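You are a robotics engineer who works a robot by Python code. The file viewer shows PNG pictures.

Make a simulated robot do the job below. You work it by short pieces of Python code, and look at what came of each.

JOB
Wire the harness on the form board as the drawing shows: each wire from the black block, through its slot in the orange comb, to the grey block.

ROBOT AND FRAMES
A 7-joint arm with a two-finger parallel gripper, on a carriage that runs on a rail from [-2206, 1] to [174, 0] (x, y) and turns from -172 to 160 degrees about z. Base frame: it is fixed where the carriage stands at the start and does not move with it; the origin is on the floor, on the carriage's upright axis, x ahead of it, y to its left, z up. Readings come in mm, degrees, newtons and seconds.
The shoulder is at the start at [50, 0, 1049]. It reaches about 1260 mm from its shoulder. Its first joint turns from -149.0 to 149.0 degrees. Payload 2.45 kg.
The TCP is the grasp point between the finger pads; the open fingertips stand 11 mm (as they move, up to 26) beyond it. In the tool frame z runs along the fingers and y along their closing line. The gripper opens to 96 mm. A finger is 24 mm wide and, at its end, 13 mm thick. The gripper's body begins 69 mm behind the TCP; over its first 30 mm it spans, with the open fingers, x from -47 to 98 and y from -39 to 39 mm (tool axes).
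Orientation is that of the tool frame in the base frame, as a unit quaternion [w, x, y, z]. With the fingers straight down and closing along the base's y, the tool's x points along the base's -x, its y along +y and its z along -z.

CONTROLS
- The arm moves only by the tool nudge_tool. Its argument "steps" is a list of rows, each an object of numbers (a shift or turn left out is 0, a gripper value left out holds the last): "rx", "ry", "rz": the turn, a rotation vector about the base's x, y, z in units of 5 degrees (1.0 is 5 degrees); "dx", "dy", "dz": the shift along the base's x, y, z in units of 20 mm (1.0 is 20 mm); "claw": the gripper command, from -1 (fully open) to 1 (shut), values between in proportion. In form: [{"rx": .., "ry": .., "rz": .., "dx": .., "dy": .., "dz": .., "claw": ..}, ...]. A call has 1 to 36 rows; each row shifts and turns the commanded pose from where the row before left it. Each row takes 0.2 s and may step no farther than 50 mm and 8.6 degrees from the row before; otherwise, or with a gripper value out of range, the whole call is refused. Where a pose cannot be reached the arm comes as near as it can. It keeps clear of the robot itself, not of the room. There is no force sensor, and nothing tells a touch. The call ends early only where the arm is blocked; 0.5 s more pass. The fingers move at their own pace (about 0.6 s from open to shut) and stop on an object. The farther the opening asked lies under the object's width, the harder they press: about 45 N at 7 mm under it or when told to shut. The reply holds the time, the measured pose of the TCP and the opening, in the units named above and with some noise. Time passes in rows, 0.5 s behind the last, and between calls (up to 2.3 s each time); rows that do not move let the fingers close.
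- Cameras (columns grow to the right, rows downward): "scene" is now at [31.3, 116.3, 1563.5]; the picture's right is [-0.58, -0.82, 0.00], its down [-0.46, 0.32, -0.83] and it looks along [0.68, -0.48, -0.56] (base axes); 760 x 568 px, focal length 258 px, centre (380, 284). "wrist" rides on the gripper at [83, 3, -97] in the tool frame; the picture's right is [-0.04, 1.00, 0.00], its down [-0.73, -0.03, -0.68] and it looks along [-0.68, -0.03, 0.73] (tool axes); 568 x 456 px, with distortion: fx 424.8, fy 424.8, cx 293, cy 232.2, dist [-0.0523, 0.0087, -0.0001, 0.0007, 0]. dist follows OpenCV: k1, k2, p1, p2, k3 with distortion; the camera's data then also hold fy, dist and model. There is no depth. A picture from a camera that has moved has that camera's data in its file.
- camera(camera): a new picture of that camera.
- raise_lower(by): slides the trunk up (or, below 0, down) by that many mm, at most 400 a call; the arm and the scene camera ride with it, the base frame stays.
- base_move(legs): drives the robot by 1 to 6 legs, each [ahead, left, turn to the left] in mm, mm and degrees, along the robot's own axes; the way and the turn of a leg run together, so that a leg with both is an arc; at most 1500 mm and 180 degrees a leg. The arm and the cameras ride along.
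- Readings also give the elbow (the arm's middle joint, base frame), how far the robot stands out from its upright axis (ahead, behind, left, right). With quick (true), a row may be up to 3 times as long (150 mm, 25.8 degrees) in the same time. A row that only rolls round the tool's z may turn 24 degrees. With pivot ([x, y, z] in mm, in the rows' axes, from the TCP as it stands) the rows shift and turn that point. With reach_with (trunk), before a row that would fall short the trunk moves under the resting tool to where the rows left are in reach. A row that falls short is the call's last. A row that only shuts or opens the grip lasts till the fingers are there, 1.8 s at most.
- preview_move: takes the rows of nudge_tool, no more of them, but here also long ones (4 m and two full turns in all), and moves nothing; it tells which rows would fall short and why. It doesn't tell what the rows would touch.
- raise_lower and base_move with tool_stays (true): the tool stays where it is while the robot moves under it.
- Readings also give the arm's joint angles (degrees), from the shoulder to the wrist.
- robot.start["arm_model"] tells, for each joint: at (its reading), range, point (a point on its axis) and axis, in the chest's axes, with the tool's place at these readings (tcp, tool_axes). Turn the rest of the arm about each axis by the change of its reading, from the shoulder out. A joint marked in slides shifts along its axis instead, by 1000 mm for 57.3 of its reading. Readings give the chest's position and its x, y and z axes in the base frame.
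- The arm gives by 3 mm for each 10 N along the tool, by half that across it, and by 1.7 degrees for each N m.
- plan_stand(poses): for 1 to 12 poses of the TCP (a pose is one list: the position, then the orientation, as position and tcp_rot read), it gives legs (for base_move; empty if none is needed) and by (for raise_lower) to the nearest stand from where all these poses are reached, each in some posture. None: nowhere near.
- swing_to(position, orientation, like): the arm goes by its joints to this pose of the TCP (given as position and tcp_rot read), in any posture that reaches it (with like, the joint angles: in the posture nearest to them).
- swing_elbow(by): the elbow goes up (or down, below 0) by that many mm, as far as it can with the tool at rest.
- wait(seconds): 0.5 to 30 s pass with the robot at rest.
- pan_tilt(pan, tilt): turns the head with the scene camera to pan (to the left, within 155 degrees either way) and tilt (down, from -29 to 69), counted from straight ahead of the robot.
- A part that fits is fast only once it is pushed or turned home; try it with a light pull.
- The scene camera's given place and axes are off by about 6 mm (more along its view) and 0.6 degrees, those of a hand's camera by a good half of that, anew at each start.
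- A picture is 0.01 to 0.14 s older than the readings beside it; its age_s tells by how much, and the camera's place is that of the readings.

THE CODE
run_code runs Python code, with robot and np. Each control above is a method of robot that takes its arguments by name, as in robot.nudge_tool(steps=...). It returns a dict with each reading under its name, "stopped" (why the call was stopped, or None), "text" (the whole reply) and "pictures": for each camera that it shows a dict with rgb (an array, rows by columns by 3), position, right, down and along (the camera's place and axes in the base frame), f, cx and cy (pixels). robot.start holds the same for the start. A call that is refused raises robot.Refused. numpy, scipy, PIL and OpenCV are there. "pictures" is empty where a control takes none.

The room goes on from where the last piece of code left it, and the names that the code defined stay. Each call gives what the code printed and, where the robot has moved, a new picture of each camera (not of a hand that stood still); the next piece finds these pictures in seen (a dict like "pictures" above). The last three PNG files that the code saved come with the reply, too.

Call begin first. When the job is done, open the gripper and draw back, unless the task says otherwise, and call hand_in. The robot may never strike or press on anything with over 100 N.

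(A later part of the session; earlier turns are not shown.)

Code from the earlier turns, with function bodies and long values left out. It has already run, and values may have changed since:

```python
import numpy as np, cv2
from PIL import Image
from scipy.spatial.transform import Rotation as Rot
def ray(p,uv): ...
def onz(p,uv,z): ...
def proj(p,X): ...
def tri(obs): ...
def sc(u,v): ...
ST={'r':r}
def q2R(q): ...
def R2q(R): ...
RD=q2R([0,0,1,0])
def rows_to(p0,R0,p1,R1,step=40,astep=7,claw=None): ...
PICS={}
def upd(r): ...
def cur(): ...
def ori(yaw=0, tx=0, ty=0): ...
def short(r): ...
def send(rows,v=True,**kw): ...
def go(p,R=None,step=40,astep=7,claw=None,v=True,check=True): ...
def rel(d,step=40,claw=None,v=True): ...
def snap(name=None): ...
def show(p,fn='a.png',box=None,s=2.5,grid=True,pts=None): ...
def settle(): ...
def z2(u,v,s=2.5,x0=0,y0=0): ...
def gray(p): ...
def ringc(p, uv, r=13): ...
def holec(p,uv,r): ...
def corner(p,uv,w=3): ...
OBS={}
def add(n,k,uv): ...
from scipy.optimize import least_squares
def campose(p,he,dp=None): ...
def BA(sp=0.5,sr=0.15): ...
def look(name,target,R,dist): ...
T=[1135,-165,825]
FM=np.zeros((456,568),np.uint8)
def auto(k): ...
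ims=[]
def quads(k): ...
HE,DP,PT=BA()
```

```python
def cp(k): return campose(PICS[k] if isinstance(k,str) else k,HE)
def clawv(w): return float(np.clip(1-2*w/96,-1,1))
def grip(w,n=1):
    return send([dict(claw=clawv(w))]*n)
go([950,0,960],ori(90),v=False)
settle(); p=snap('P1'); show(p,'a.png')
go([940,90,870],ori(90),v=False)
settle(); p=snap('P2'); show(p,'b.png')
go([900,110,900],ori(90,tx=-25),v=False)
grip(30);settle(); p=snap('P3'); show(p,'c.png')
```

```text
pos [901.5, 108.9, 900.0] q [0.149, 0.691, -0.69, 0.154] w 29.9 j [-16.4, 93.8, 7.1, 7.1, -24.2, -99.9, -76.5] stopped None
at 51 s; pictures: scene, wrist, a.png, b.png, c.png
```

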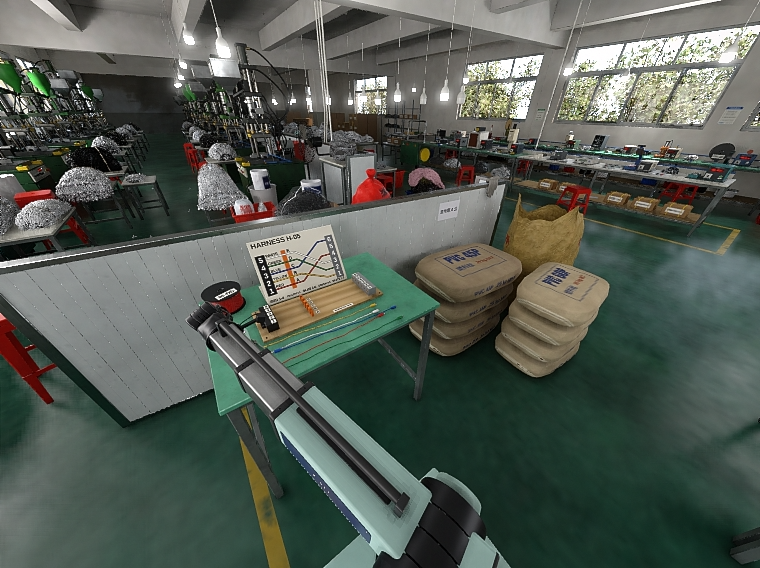

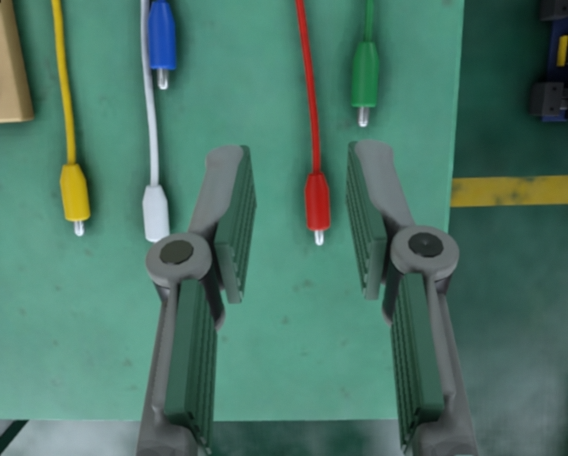

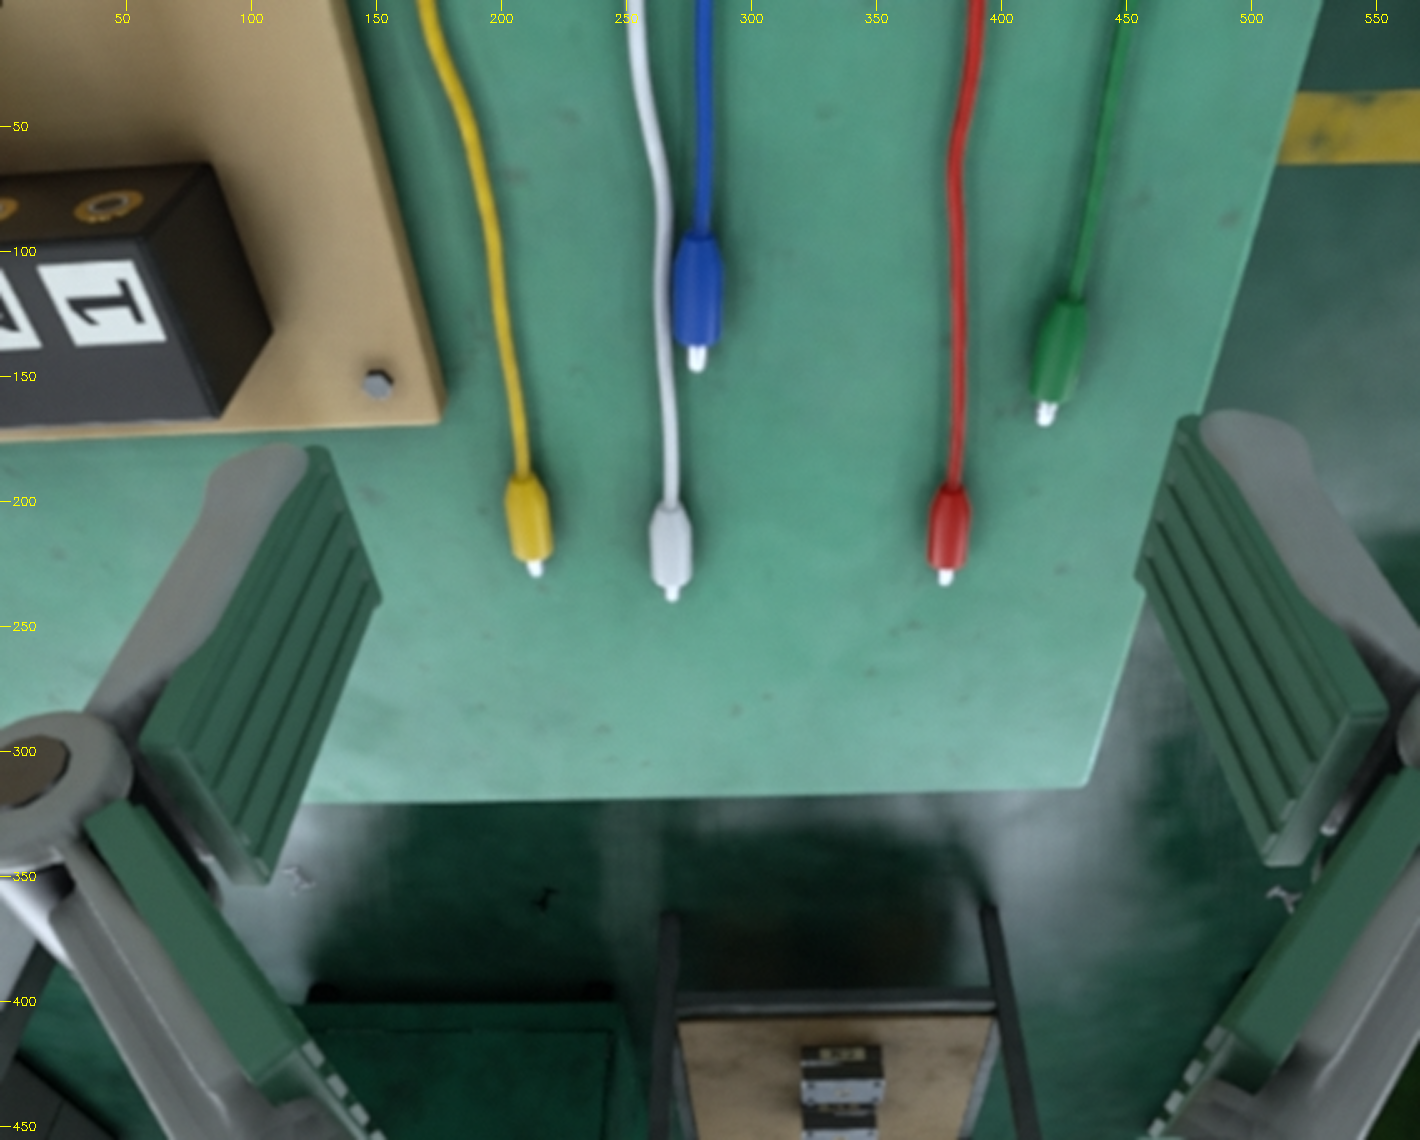

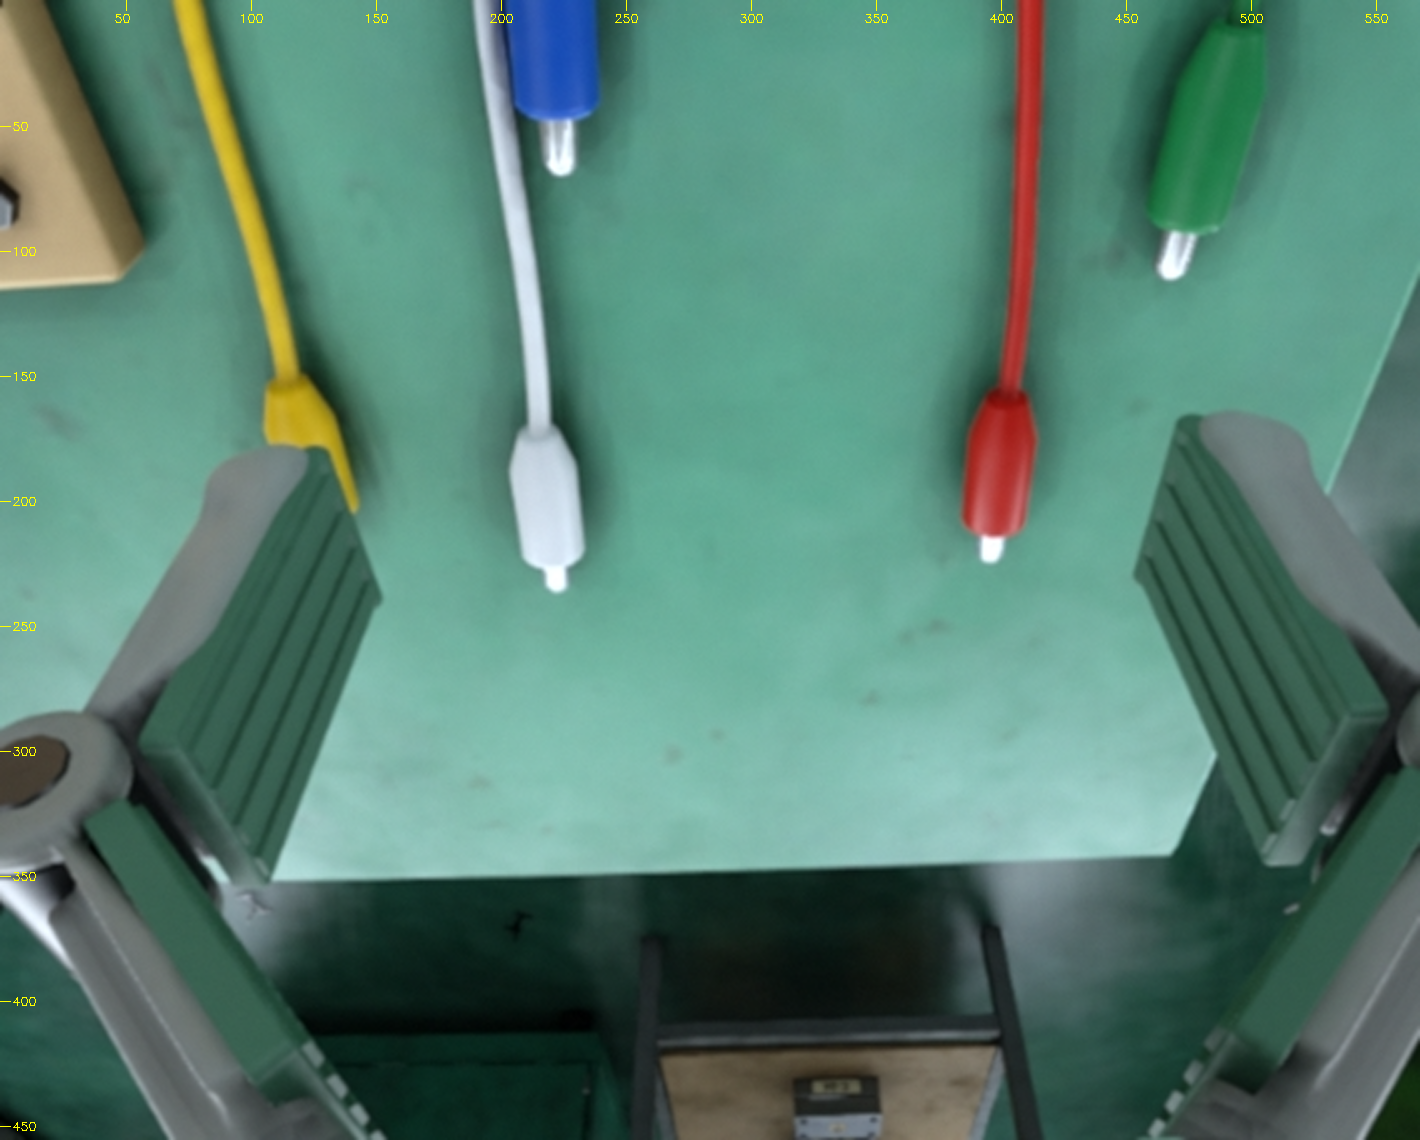

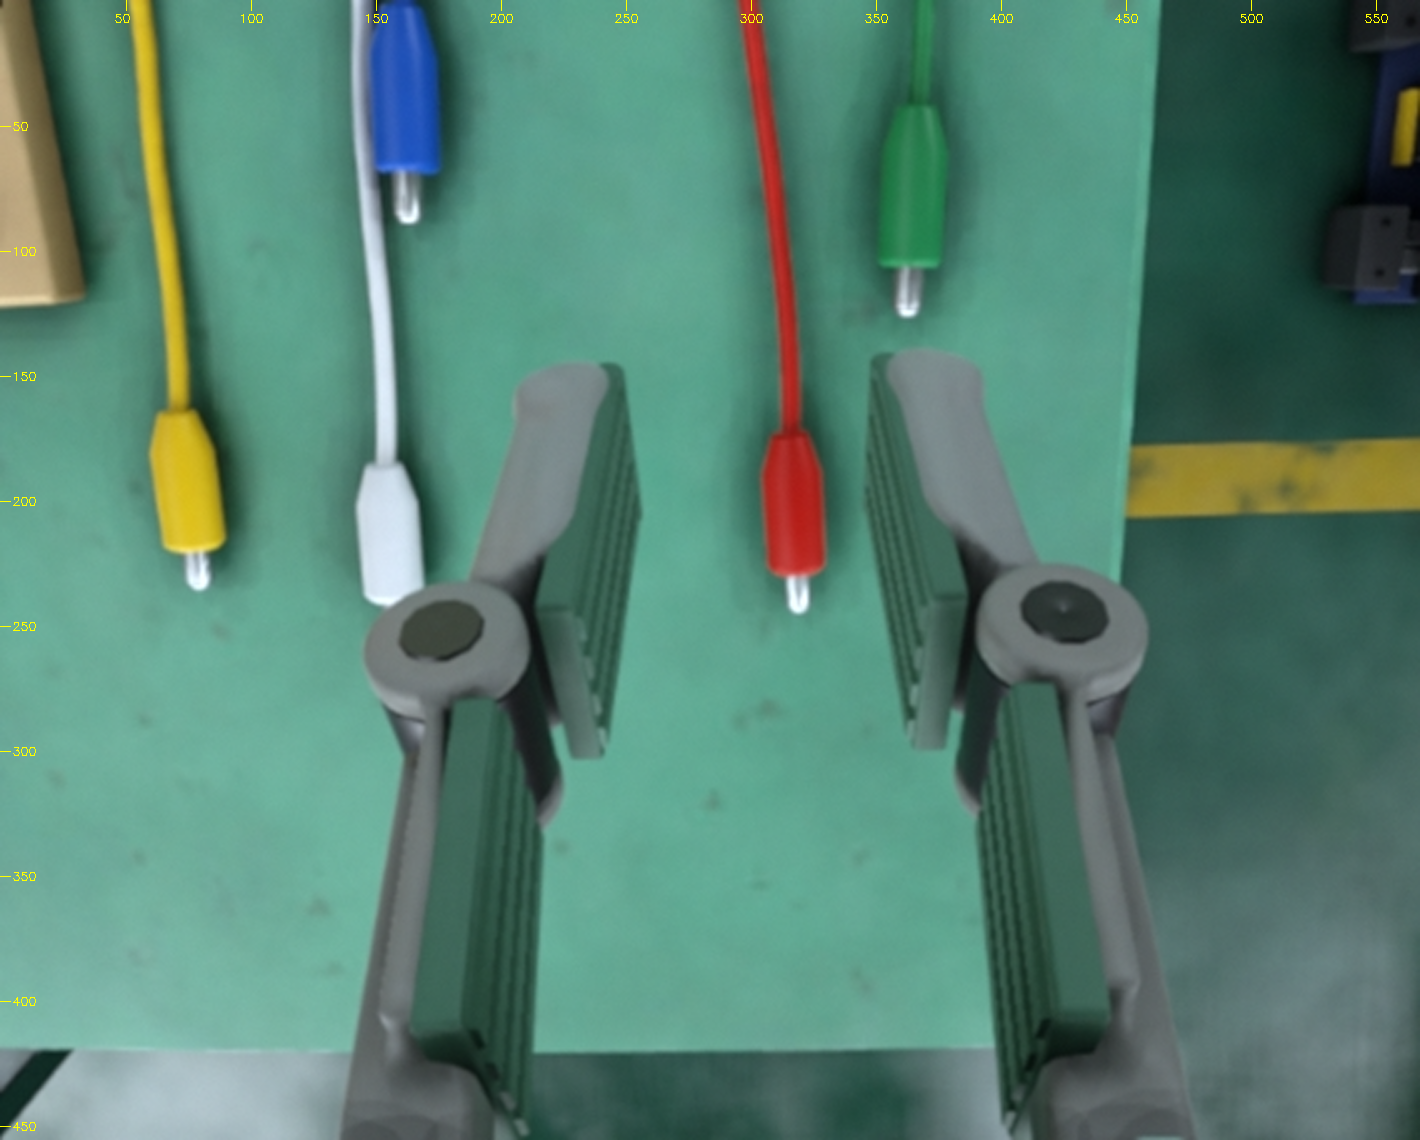

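```python
from scipy.ndimage import map_coordinates, gaussian_filter
from scipy.spatial import ConvexHull
DIM=dict(r=6.,Lc=20.,Lb=30.,r2=3.5,Lp=10.,rp=2.)
TH=np.linspace(0,2*np.pi,48,endpoint=False)
def axis_of(yaw,pitch):
    y,p=np.radians([yaw,pitch]); return np.array([np.cos(p)*np.cos(y),np.cos(p)*np.sin(y),np.sin(p)])
def circ(c,a,r):
    e1=np.cross(a,[0,0,1.]);e1/=np.linalg.norm(e1);e2=np.cross(a,e1)
    return c+r*(np.outer(np.cos(TH),e1)+np.outer(np.sin(TH),e2))
def plug_sil(p,F,a,D=None):
    # F: centre of the front face, a: direction of the pin
    D=D or DIM
    body=np.vstack([circ(F,a,D['r']),circ(F-a*D['Lc'],a,D['r']),circ(F-a*D['Lb'],a,D['r2'])])
    pin=[circ(F,a,D['rp'])]+[circ(F+a*(D['Lp']-D['rp']+D['rp']*np.sin(t)),a,D['rp']*np.cos(t)) for t in np.linspace(0,1.5,7)]
    out=[]
    for X in (body,np.vstack(pin)):
        uv=proj(p,X); out.append(uv[ConvexHull(uv).vertices])
    return out
def resample(poly,ds=1.5):
    P=np.vstack([poly,poly[:1]]);s=np.r_[0,np.cumsum(np.linalg.norm(np.diff(P,axis=0),axis=1))]
    t=np.arange(0,s[-1],ds);f=lambda t:np.stack([np.interp(t%s[-1],s,P[:,i]) for i in (0,1)],1)
    Q=f(t);T=f(t+.7)-f(t-.7);T/=np.linalg.norm(T,axis=1)[:,None]
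    N=np.stack([T[:,1],-T[:,0]],1)
    if ((Q-Q.mean(0))*N).sum()<0:N=-N
    return Q,N
def sdist(poly,pts):
    # signed distance to a convex polygon (outside +)
    A=poly;B=np.roll(poly,-1,0);E=B-A;L=np.linalg.norm(E,axis=1);ok=L>1e-6
    N=np.stack([E[ok,1],-E[ok,0]],1)/L[ok,None]
    if ((A[ok]-A.mean(0))*N).sum()<0:N=-N
    return (pts@N.T-(A[ok]*N).sum(1)).max(1)
def edges(p,F,a,rng=3,D=None,mask=None):
    im=p['rgb'].astype(np.float32); sil=plug_sil(p,F,a,D); out=[]
    rear=proj(p,F-a*(D or DIM)['Lb'])[0]; rear2=proj(p,F-a*((D or DIM)['Lb']+8))[0]
    for j,poly in enumerate(sil):
        Q,N=resample(poly); keep=sdist(sil[1-j],Q)>1.5
        if j==0:
            w=rear2-rear;w/=np.linalg.norm(w);d=Q-rear
            wr=2.4*p['f']/np.linalg.norm(F-p['position'])
            keep&=~((np.abs(d[:,0]*w[1]-d[:,1]*w[0])<wr)&(d@w>-3))
        keep&=(Q[:,0]>5)&(Q[:,0]<562)&(Q[:,1]>5)&(Q[:,1]<450)
        Q,N=Q[keep],N[keep]
        if mask is not None and len(Q):
            k=mask[Q[:,1].astype(int),Q[:,0].astype(int)]==0;Q,N=Q[k],N[k]
        if not len(Q): out.append(np.zeros((0,2)));continue
        t=np.arange(-rng-1,rng+1.01,.25);S=Q[:,None]+N[:,None]*t[None,:,None]
        V=np.stack([map_coordinates(im[...,c],[S[...,1],S[...,0]],order=1,mode='nearest') for c in range(3)],-1)
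        G=np.linalg.norm(V[:,8:]-V[:,:-8],axis=2);tt=t[4:-4]
        i=G.argmax(1);ok=(i>0)&(i<len(tt)-1)&(G.max(1)>15)
        out.append((Q+N*tt[i][:,None])[ok])
    return out
def overlay(p,F,a,fn='a.png',s=6,half=60,extra=None,ret=False):
    c=proj(p,F-a*10)[0];x0=int(np.clip(c[0]-half,0,568-2*half));y0=int(np.clip(c[1]-half,0,456-2*half))
    im=cv2.resize(np.ascontiguousarray(p['rgb'][y0:y0+2*half,x0:x0+2*half]),None,fx=s,fy=s,interpolation=cv2.INTER_CUBIC)
    for poly in plug_sil(p,F,a):
        Q,_=resample(poly,2.0)
        for q in (Q-[x0,y0]+.5)*s-.5: cv2.circle(im,(int(round(q[0])),int(round(q[1]))),1,(255,0,255),-1)
    if extra is not None:
        for q in (np.array(extra)-[x0,y0]+.5)*s-.5: cv2.drawMarker(im,(int(round(q[0])),int(round(q[1]))),(0,255,255),cv2.MARKER_CROSS,10,1)
    if ret: return im
    Image.fromarray(im).save(fn)
tips={'red':{'P1':(945,577),'P2':(991,552),'P3':(798,603)},'green':{'P1':(1045,416),'P2':(1171,267),'P3':(907,306)},'blue':{'P1':(697,363),'P2':(561,163),'P3':(408,212)},'white':{'P1':(672,593),'P2':(557,581)},'yellow':{'P1':(536,568),'P3':(198,579)}}
rears={'red':{'P1':(954,490),'P2':(1010,398),'P3':(791,434)},'green':{'P1':(1075,302),'P2':(1240,28),'P3':(921,108)},'white':{'P1':(671,507),'P2':(540,432),'P3':(386,466)},'yellow':{'P1':(523,480),'P2':(288,381),'P3':(179,413)}}
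for c in tips:
    t=tri([(cp(k),z2(*a)) for k,a in tips[c].items()]);print(c,t)
    if c in rears:
        r_=tri([(cp(k),z2(*a)) for k,a in rears[c].items()]);print('   rear',r_,np.linalg.norm(t[0]-r_[0]))
for n,o in {'spot':{'P1':(767,696),'P2':(716,735),'P3':(715,800)},'spot2':{'P1':(737,710),'P2':(674,755)},'corner':{'P1':(1085,786),'P2':(1171,854)},'brd':{'P1':(439,422),'P2':(116,280),'P3':(46,302)}}.items():
    print(n,tri([(cp(k),z2(*a)) for k,a in o.items()]))
```

```text
red (array([892.2, 147.8, 804.8]), [array([0.6, 0.7]), array([-1.1, -0.9]), array([ 0.2, -0.1])])
   rear (array([893.1, 112.1, 805.5]), [array([ 0.4, -0. ]), array([-0.7,  0.2]), array([-0. , -0.1])]) 35.66656988771278
green (array([870.3,  88.1, 804.8]), [array([0.5, 0.5]), array([-1. , -0.7]), array([ 0.1, -0.1])])
   rear (array([868.4,  52.8, 805.1]), [array([ 0.2, -0.4]), array([-0.1,  1.1]), array([-0.3, -0.2])]) 35.37727648690614
blue (array([964.9,  67.5, 805.1]), [array([0.1, 0.3]), array([ 0.2, -1. ]), array([-0.3,  0.4])])
white (array([978.9, 154.2, 801.9]), [array([-0.1,  0.7]), array([ 0.2, -1.1])])
   rear (array([975.9, 116.4, 804.1]), [array([-0. ,  0.1]), array([ 0.3, -0.2]), array([-0.3,  0.1])]) 38.03262434761232
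yellow (array([1020.2,  139.4,  803.9]), [array([-0.2,  0.2]), array([ 0.4, -0.2])])
   rear (array([1017.7,  103.8,  804.6]), [array([-0. , -0.5]), array([1.1, 0.7]), array([-0.9, -0. ])]) 35.68237011795052
spot (array([936.3, 193.3, 810.5]), [array([15.4, -1.6]), array([21.4, -3.4]), array([-45.6,   4.8])])
spot2 (array([960. , 214.4, 800.5]), [array([0.4, 0.5]), array([-0.6, -0.8])])
corner (array([828.4, 259.5, 804.7]), [array([-0.2,  0.2]), array([ 0.2, -0.3])])
brd (array([1036.3,   80.2,  810.1]), [array([-1. ,  0.9]), array([ 0.8, -0.5]), array([ 1. , -0.7])])
at 51 s; pictures: none, as the robot has not moved
```

```python
def fmask(w):
    m=np.zeros((456,568),np.uint8)
    if w>60: return FM
    d=(30-w)*1.65
    L=np.array([(202,142),(252,141),(260,205),(245,305),(215,456),(125,456),(142,250),(185,225)],float)+[d,0]
    R=np.array([(345,137),(395,137),(418,222),(462,245),(485,456),(395,456),(360,302),(342,200)],float)-[d,0]
    cv2.fillPoly(m,[L.astype(int),R.astype(int)],1);return m
init={'red':([892.4,139,805],91.5),'green':([870,79,805],87),'white':([978.3,143.5,805],87),'yellow':([1019.6,131,805],86)}
views={'red':['P1','P2','P3'],'green':['P1','P2','P3'],'white':['P1','P2'],'yellow':['P1','P3']}
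cs=list(init);dk=list(DIM)
x=np.r_[[DIM[k] for k in dk],np.concatenate([np.r_[init[c][0],init[c][1]] for c in cs]),np.zeros(9)]
def unpack(x):
    D=dict(zip(dk,x[:6]));P=x[6:22].reshape(4,4);dp=x[22:].reshape(3,3)
    cams={k:campose(PICS[k],HE,np.r_[dp[i],0,0,0]) for i,k in enumerate(['P1','P2','P3'])}
    return D,P,cams
for it in range(4):
    D,P,cams=unpack(x)
    E={(c,k):edges(cams[k],P[i,:3],axis_of(P[i,3],0),rng=4 if it<2 else 2,D=D,mask=fmask(PICS[k]['w'])) for i,c in enumerate(cs) for k in views[c]}
    def f(x):
        D,P,cams=unpack(x);res=[x[22:]/0.15]
        for (c,k),e in E.items():
            i=cs.index(c);sil=plug_sil(cams[k],P[i,:3],axis_of(P[i,3],0),D)
            for j in (0,1):
                if len(e[j]):res.append(sdist(sil[j],e[j])/.5)
        return np.concatenate(res)
    s=least_squares(f,x,loss='soft_l1',diff_step=None,x_scale=1.0,max_nfev=15);x=s.x
    print(np.round(x[:6],2).tolist(),np.sqrt(np.mean(s.fun**2)))
D,P,cams=unpack(x);print(P,x[22:]);DIM.update(D)
Image.fromarray(np.hstack([overlay(cams[k],P[0,:3],axis_of(P[0,3],0),s=5,half=50,ret=True) for k in views['red']])).save('a.png')
```

```text
[5.89, 19.5, 29.18, 3.0, 10.27, 2.05] 1.6638753587882387
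[5.9, 19.74, 27.85, 3.43, 10.19, 2.06] 1.5241781881462055
[5.91, 19.65, 27.41, 3.63, 10.12, 2.05] 0.9272242443211411
[5.9, 19.67, 27.41, 3.63, 10.08, 2.04] 0.8993869879349454
[[ 892.4  139.7  804.8   92.3]
 [ 870.    80.2  804.7   88.4]
 [ 977.3  141.3  807.5   86.5]
 [1019.1  131.   805.    86.3]] [-0.4  0.   0.5  0.2  0.1 -0.3  0.  -0.1 -0. ]
at 51 s; pictures: a.png
```

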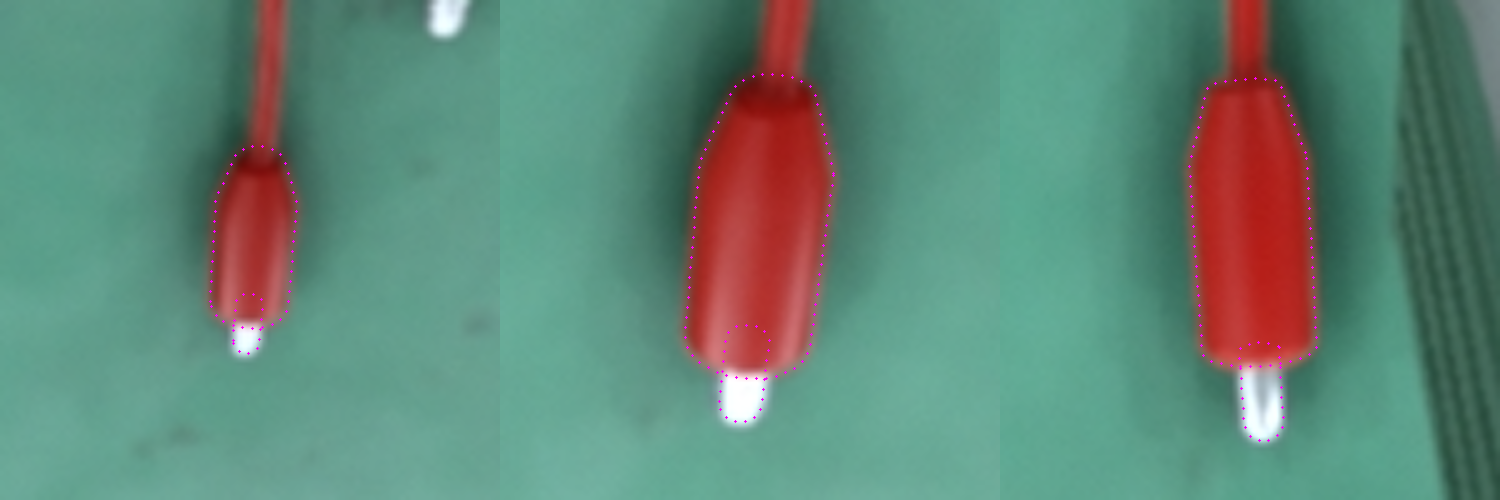

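```python
DIM.update(r=5.95,Lc=19.8,Lb=27.6,r2=3.6,Lp=10.,rp=2.03)
def Rcam(p):
    Rc=np.array([p['right'],p['down'],p['along']]).T;U,_,Vt=np.linalg.svd(Rc);return Rot.from_matrix(U@Vt)
ks=[k for k in PICS if 'q' in PICS[k]]
MR=Rot.concatenate([q2R(PICS[k]['q']).inv()*Rcam(PICS[k]) for k in ks]).mean()
MT=np.mean([q2R(PICS[k]['q']).inv().apply(PICS[k]['position']-np.array(PICS[k]['tcp'])) for k in ks],0)
print(MT,len(ks))
def toolpose(p):
    R=Rcam(p)*MR.inv(); return np.array(p['position'])-R.apply(MT),R
def here(n=1):
    P=[];Rs=[]
    for _ in range(n):
        p=snap();t,R=toolpose(p);P.append(t);Rs.append(R)
    return np.mean(P,0),Rot.concatenate(Rs).mean(),p
def eul(R):
    return np.round((R*RD.inv()).as_euler('zxy',degrees=True),2).tolist()
def fitplug(p,F,yaw,pitch=0,free=(0,1,3),rngs=(6,4,2,2),mask=None,prior=None,v=True):
    x=np.r_[F,yaw,pitch].astype(float);free=list(free);x00=x.copy()
    for rng in rngs:
        e=edges(p,x[:3],axis_of(x[3],x[4]),rng=rng,mask=mask)
        def f(y):
            z=x.copy();z[free]=y;sil=plug_sil(p,z[:3],axis_of(z[3],z[4]))
            res=[sdist(sil[j],e[j])/.5 for j in (0,1) if len(e[j])]
            if prior is not None: res.append(((z-x00)/np.array(prior))[free])
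            return np.concatenate(res)
        s=least_squares(f,x[free],loss='soft_l1');x[free]=s.x
    if v: print('plug',np.round(x,2).tolist(),'n',len(e[0]),len(e[1]),'rms %.2f'%np.sqrt(np.mean(s.fun**2)))
    return x
def goc(p,R,step=40,astep=7,n=2,v=True):
    t,R0,_=here(n); r=send(rows_to(t,R0,p,R,step,astep),v=False); return r
go([978,122,870],ori(87),v=False);grip(26);settle()
for i in range(5):
    t,R,p=here();print(t,eul(R))
p=snap('w1');x=fitplug(cp(p),[977.5,142.5,805],87,mask=fmask(26));overlay(cp(p),x[:3],axis_of(x[3],x[4]))
print('drawing',tri([(cp('C1'),z2(970,689)),(cp('D3'),(326.5,282))]),tri([(cp('C1'),z2(852,1000)),(cp('D3'),(282,398))]))
```

```text
[ 83.    3.7 -97.4] 17
pos [977.5, 123.9, 868.1] q [-0.003, -0.689, 0.724, 0.0] w 25.5 j [-9.3, 92.7, 8.8, 8.8, -0.2, -92.9, -77.9] stopped None
[977.3 123.1 866.6] [87.26, -0.09, 0.14]
[977.3 123.1 866.6] [87.26, -0.09, 0.14]
[977.3 123.1 866.6] [87.26, -0.09, 0.14]
[977.3 123.1 866.6] [87.26, -0.09, 0.14]
[977.3 123.1 866.6] [87.26, -0.09, 0.14]
plug [978.01, 142.75, 805.0, 86.81, 0.0] n 104 18 rms 0.81
drawing (array([1281. , -150.7,  843.8]), [array([-0. , -0.1]), array([0. , 0.1])]) (array([1348.1, -192.3,  915.4]), [array([-0. , -0.3]), array([-0. ,  0.2])])
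at 53 s; pictures: scene, wrist, a.png
```

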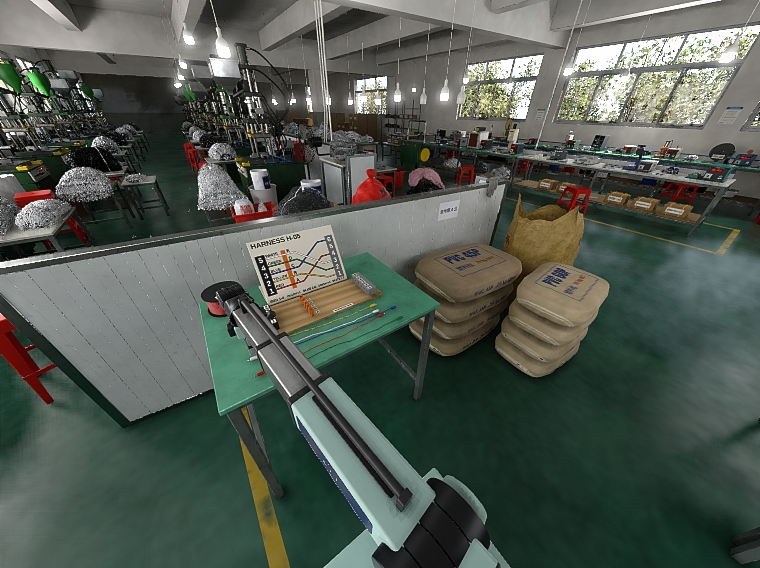

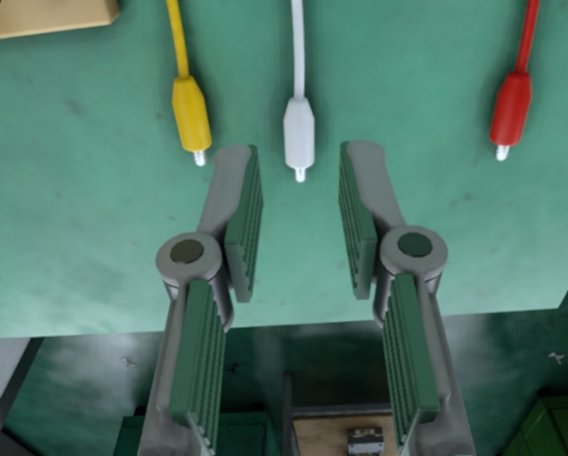

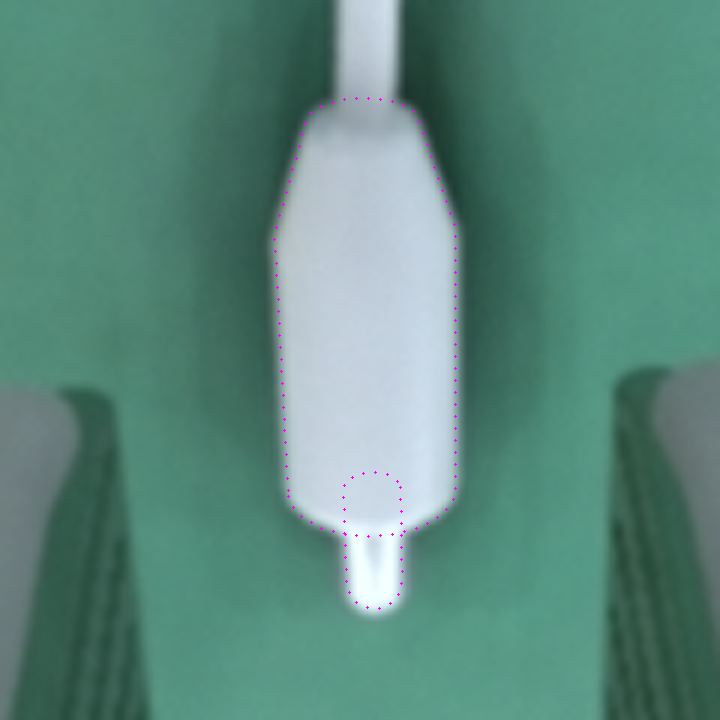

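```python
for i in range(5):
    r=settle();t,R,p=here();print(r['position'],t,eul(R))
def here(n=1):
    P=[];Rs=[]
    for i in range(n):
        if i: settle()
        p=snap();t,R=toolpose(p);P.append(t);Rs.append(R)
    return np.mean(P,0),Rot.concatenate(Rs).mean(),p
a=axis_of(x[3],0);F=x[:3].copy()
tgt=F-a*15.5;tgt[2]=840
goc(tgt,ori(x[3]));t,R,p=here(2);print(tgt,t,eul(R))
x=fitplug(cp(p),F,x[3],mask=fmask(26));overlay(cp(p),x[:3],axis_of(x[3],x[4]))
```

```text
[977.5, 123.9, 868.2] [977.3 123.1 866.6] [87.26, -0.09, 0.14]
[977.5, 123.9, 868.2] [977.3 123.1 866.6] [87.26, -0.09, 0.14]
[977.6, 123.9, 868.2] [977.3 123.1 866.6] [87.26, -0.09, 0.14]
[977.5, 123.9, 868.2] [977.3 123.1 866.6] [87.26, -0.09, 0.14]
[977.5, 123.9, 868.2] [977.3 123.1 866.6] [87.26, -0.09, 0.14]
[977.1 127.3 840. ] [975.3 127.1 840.7] [86.77, -0.2, 0.18]
plug [977.3, 143.66, 805.0, 86.89, 0.0] n 117 18 rms 1.24
at 57 s; pictures: scene, wrist, a.png
```

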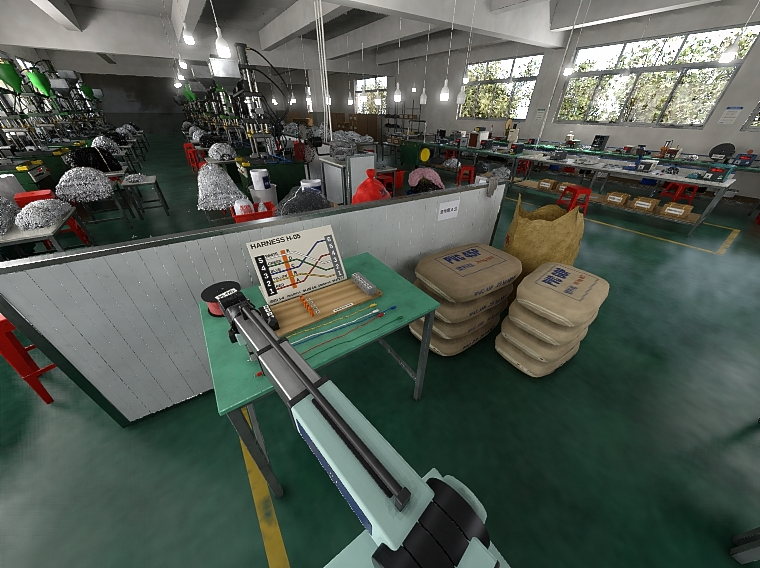

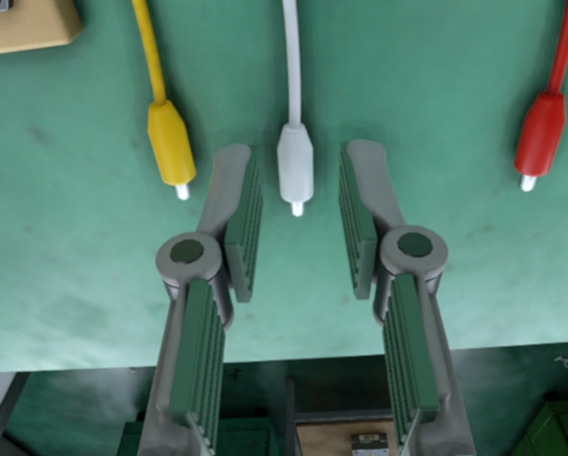

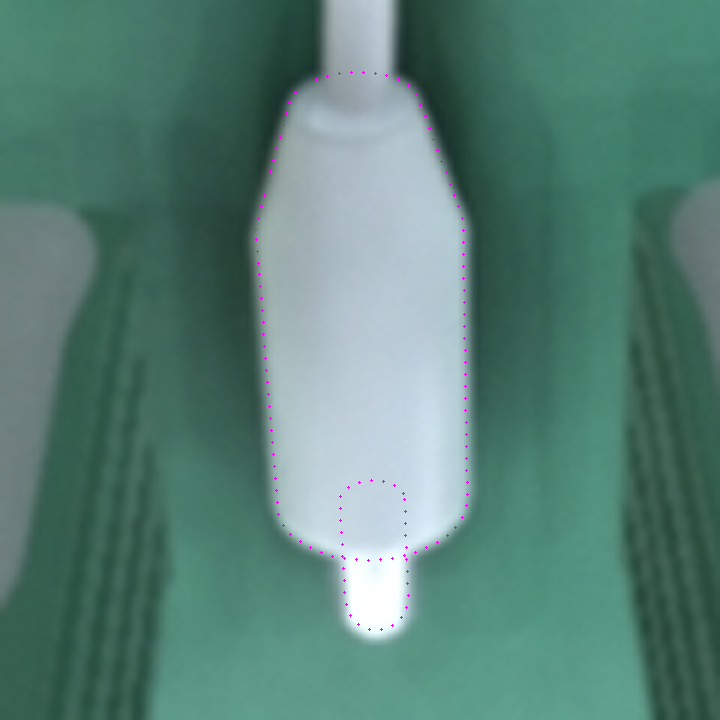

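```python
PL={'white':np.array([978.0,142.9,805,86.85,0]),'yellow':np.array([1019.1,131,805,86.3,0]),'red':np.array([892.4,139.7,805,92.3,0])}
w1=cp('w1')
for c in PL: PL[c]=fitplug(w1,PL[c][:3],PL[c][3],mask=fmask(26))
def camfit_plugs(p,pl,mask):
    d=np.zeros(3)
    for rng in (6,3,2):
        q=campose(p,HE,np.r_[d,0,0,0]);E=[edges(q,x[:3],axis_of(x[3],x[4]),rng=rng,mask=mask) for x in pl]
        def f(d):
            q=campose(p,HE,np.r_[d,0,0,0]);res=[]
            for x,e in zip(pl,E):
                sil=plug_sil(q,x[:3],axis_of(x[3],x[4]));res+=[sdist(sil[j],e[j])/.5 for j in (0,1) if len(e[j])]
            return np.concatenate(res)
        d=least_squares(f,d,loss='soft_l1').x
    return d
def track():
    t,R,p=here();d=camfit_plugs(p,list(PL.values()),fmask(26));print(ST['r']['position'],t,'vis',t+d,eul(R));return t+d
v=track()
rel([977.1-v[0],127.3-v[1],829-v[2]],step=6,v=False);v=track()
last=v[2];z0=v[2]
for i in range(7):
    rel([0,0,-1],v=False);v=track()
    if v[2]-(z0-i-1)>1.5: print('lagging');break
```

```text
plug [978.01, 142.75, 805.0, 86.81, 0.0] n 104 18 rms 0.81
plug [1019.69, 130.43, 805.0, 86.49, 0.0] n 107 19 rms 0.75
plug [892.95, 139.02, 805.0, 92.66, 0.0] n 115 22 rms 0.96
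[976.0, 126.3, 841.4] [975.3 127.1 840.6] vis [976.  126.8 839.6] [86.78, -0.19, 0.17]
[977.7, 127.0, 830.7] [977.6 127.2 831.1] vis [978.4 127.3 829.4] [86.8, -0.12, 0.29]
[978.5, 126.2, 830.9] [976.9 128.1 830.1] vis [978.2 127.2 828.4] [86.83, -0.15, 0.13]
[978.4, 126.1, 829.3] [976.6 128.  828.3] vis [978.3 127.3 827.4] [86.76, -0.19, 0.22]
[979.1, 128.2, 827.7] [977.5 128.4 828. ] vis [978.9 128.1 825.5] [86.79, -0.18, 0.26]
[978.8, 126.4, 826.7] [977.8 128.2 826.9] vis [978.5 127.5 824.6] [86.73, -0.09, 0.22]
[978.7, 126.3, 826.7] [977.7 128.1 826.9] vis [978.4 127.3 824.5] [86.74, -0.06, 0.15]
[978.7, 126.3, 826.6] [977.7 128.1 826.8] vis [978.3 127.3 824.4] [86.74, -0.05, 0.11]
[978.6, 126.3, 826.6] [977.1 126.8 826.2] vis [978.2 127.3 824.5] [86.77, -0.07, 0.0]
lagging
at 62 s; pictures: scene, wrist
```

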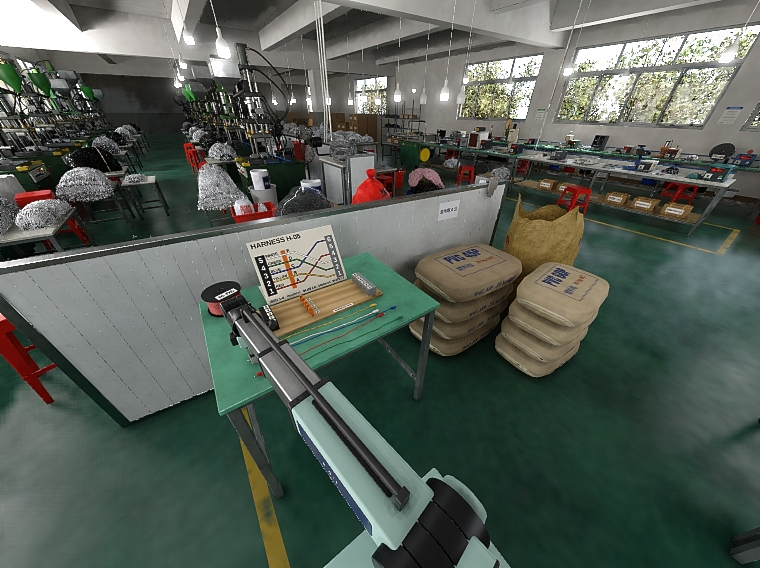

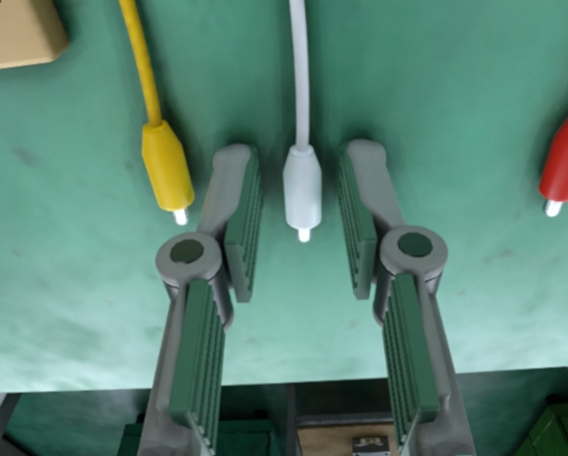

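```python
rel([0,0,4],step=2,v=False);v=track()
rel([977.15-v[0],127.3-v[1],825.7-v[2]],v=False);v=track()
pre=snap('w_pre')
send([dict(claw=clawv(18)),dict(claw=clawv(14)),dict(claw=clawv(10)),dict(claw=clawv(4))]);settle()
p=snap('w_grip');show(p,'a.png',box=(200,110,400,290),s=6)
```

```text
[978.6, 126.3, 827.2] [977.5 126.6 826.2] vis [978.3 127.3 824.9] [86.74, -0.15, 0.2]
[977.3, 126.7, 829.3] [976.5 128.3 827.1] vis [977.4 127.8 826.5] [86.81, -0.18, 0.07]
pos [977.3, 126.8, 829.5] q [-0.001, -0.687, 0.727, -0.001] w 12.4 j [-9.6, 89.7, 8.8, 8.8, -0.1, -89.9, -77.1] stopped None
at 65 s; pictures: scene, wrist, a.png
```

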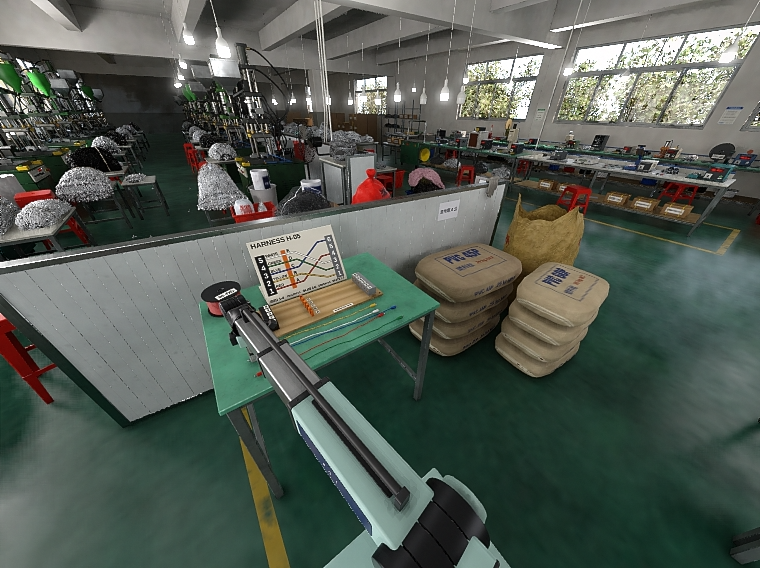

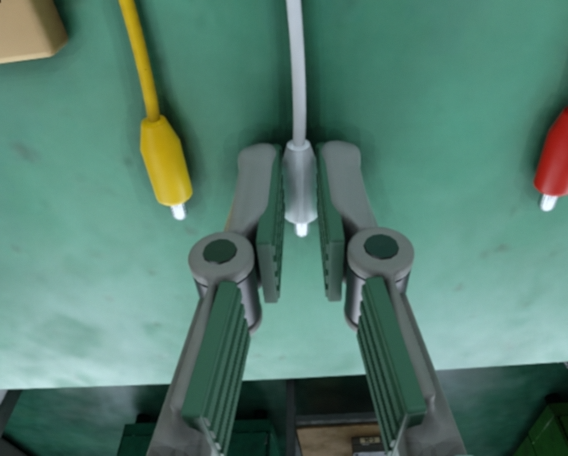

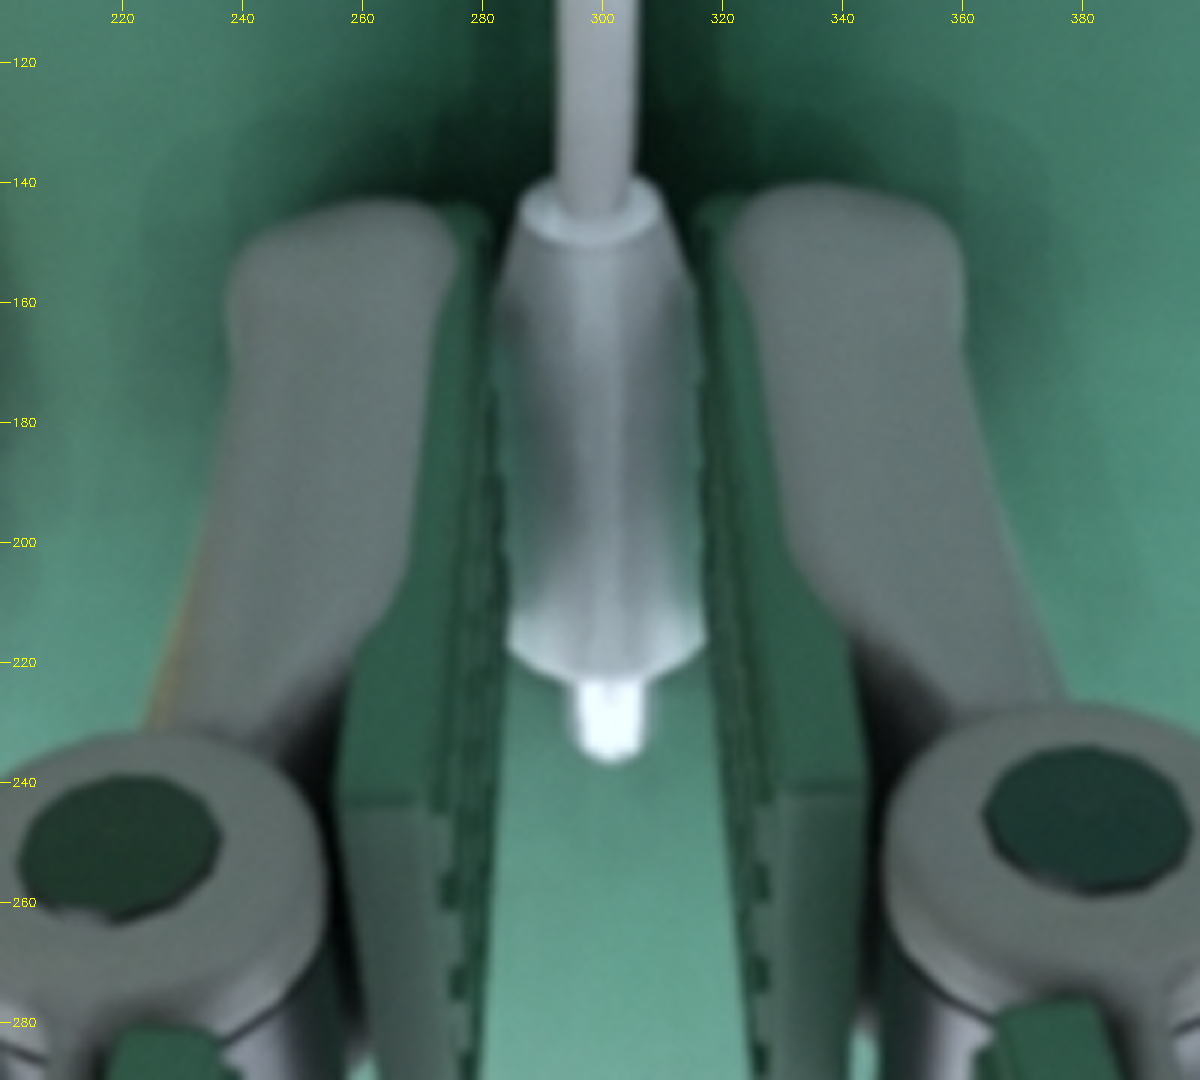

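```python
def handcam(p):
    q=dict(p);q['position']=RD.apply(MT);q['right'],q['down'],q['along']=(RD*MR).as_matrix().T
    return campose(q,HE)
def inhand(p,z=-21.5,x0=None,free=(0,1,3),prior=None,rngs=(5,3,2)):
    h=handcam(p);x0=np.array([15.5,0,z,0,0]) if x0 is None else x0
    m=np.zeros((456,568),np.uint8)
    v0=int(proj(h,x0[:3]-[19,0,0])[0][1]);v1=int(proj(h,x0[:3]-[2,0,0])[0][1])
    m[v0:v1]=1;m[:,:282]=1;m[:,319:]=1
    return fitplug(h,x0[:3],x0[3],x0[4],free=free,mask=m,prior=prior,rngs=rngs)
g0=inhand(PICS['w_grip'])
im0=overlay(handcam(PICS['w_grip']),g0[:3],axis_of(*g0[3:]),ret=True)
rel([0,-5,20],step=7,v=False);rel([0,-15,40],step=15)
p=snap('w_lift');g1=inhand(p,x0=g0);inhand(p,x0=g0,free=(0,1,2,3));inhand(p,x0=g0,free=(0,1,3,4))
Image.fromarray(np.hstack([im0,overlay(handcam(p),g0[:3],axis_of(*g0[3:]),ret=True)])).save('a.png')
```

```text
plug [14.82, 0.22, -21.5, 0.1, 0.0] n 62 18 rms 1.10
pos [977.1, 107.7, 887.4] q [-0.001, -0.687, 0.727, -0.001] w 12.4 j [-8.1, 94.2, 8.7, 8.8, -0.1, -94.3, -78.6] stopped None
plug [14.83, 0.33, -21.5, -0.21, 0.0] n 52 18 rms 1.55
plug [15.3, 0.29, -22.15, -0.1, 0.0] n 52 17 rms 1.56
plug [14.85, 0.32, -21.5, -0.23, 0.35] n 51 18 rms 1.51
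at 68 s; pictures: scene, wrist, a.png
```

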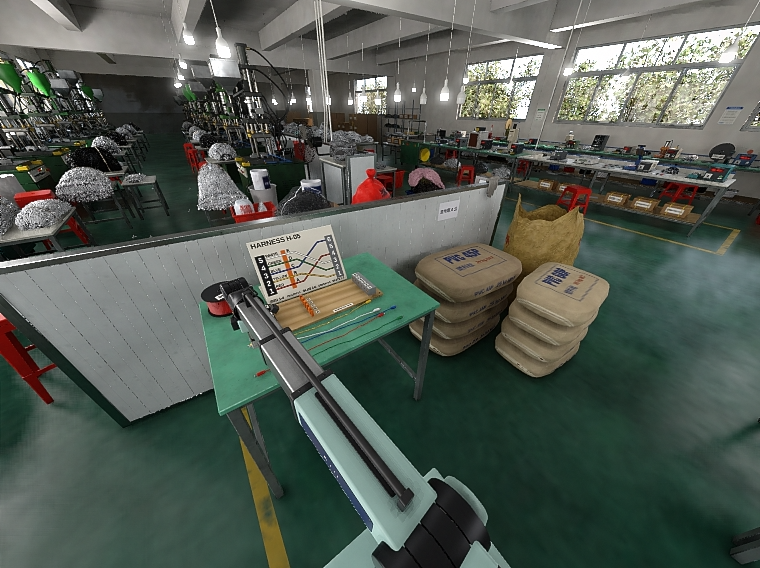

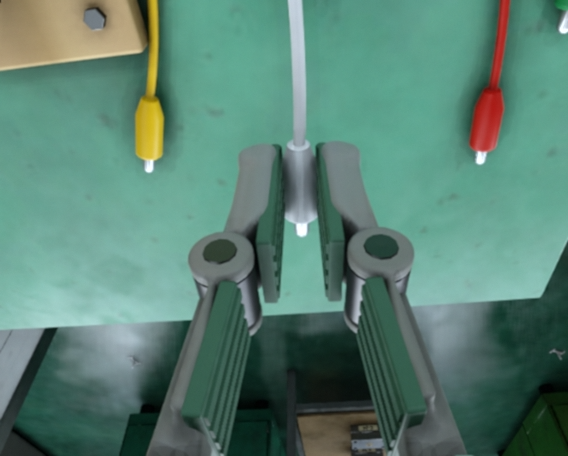

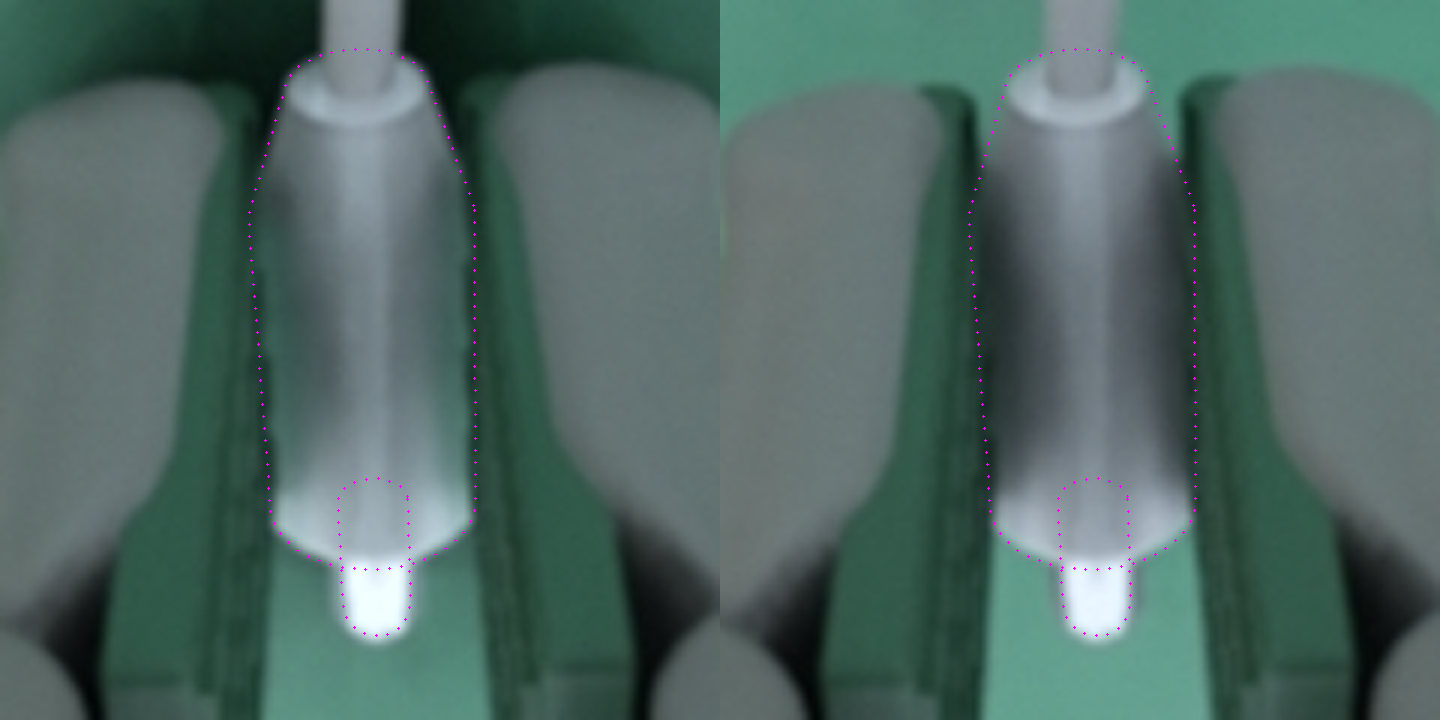

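```python
G=np.array([15.1,0.27,-21.8,0,0.])
upd(robot.pan_tilt(pan=-12,tilt=40))
go([1010,40,930],ori(90),step=25,v=False)
go([1150,-55,930],ori(90),step=25,v=False)
go([1194.8,-55,900],ori(90),step=20,v=False)
go([1194.8,-50,865],ori(90),step=15);settle()
p=snap('w_k1');show(p,'a.png');inhand(p,x0=G)
def scene(fn='b.png',box=None,s=4):
    p=robot.camera(camera='scene')['pictures']['scene']
    if box is None:
        c=proj(p,[1080,-200,820])[0].astype(int);box=(c[0]-110,c[1]-65,c[0]+110,c[1]+65)
    show(p,fn,box=box,s=6,grid=False);return p
_=scene()
```

```text
pos [1196.3, -51.3, 866.4] q [0.001, -0.707, 0.707, -0.001] w 12.4 j [3.0, 92.0, 14.7, 14.7, 0.0, -91.7, -92.8] stopped None
plug [15.12, 0.26, -21.8, 0.06, 0.0] n 58 17 rms 1.34
at 84 s; pictures: scene, wrist, a.png, b.png
```

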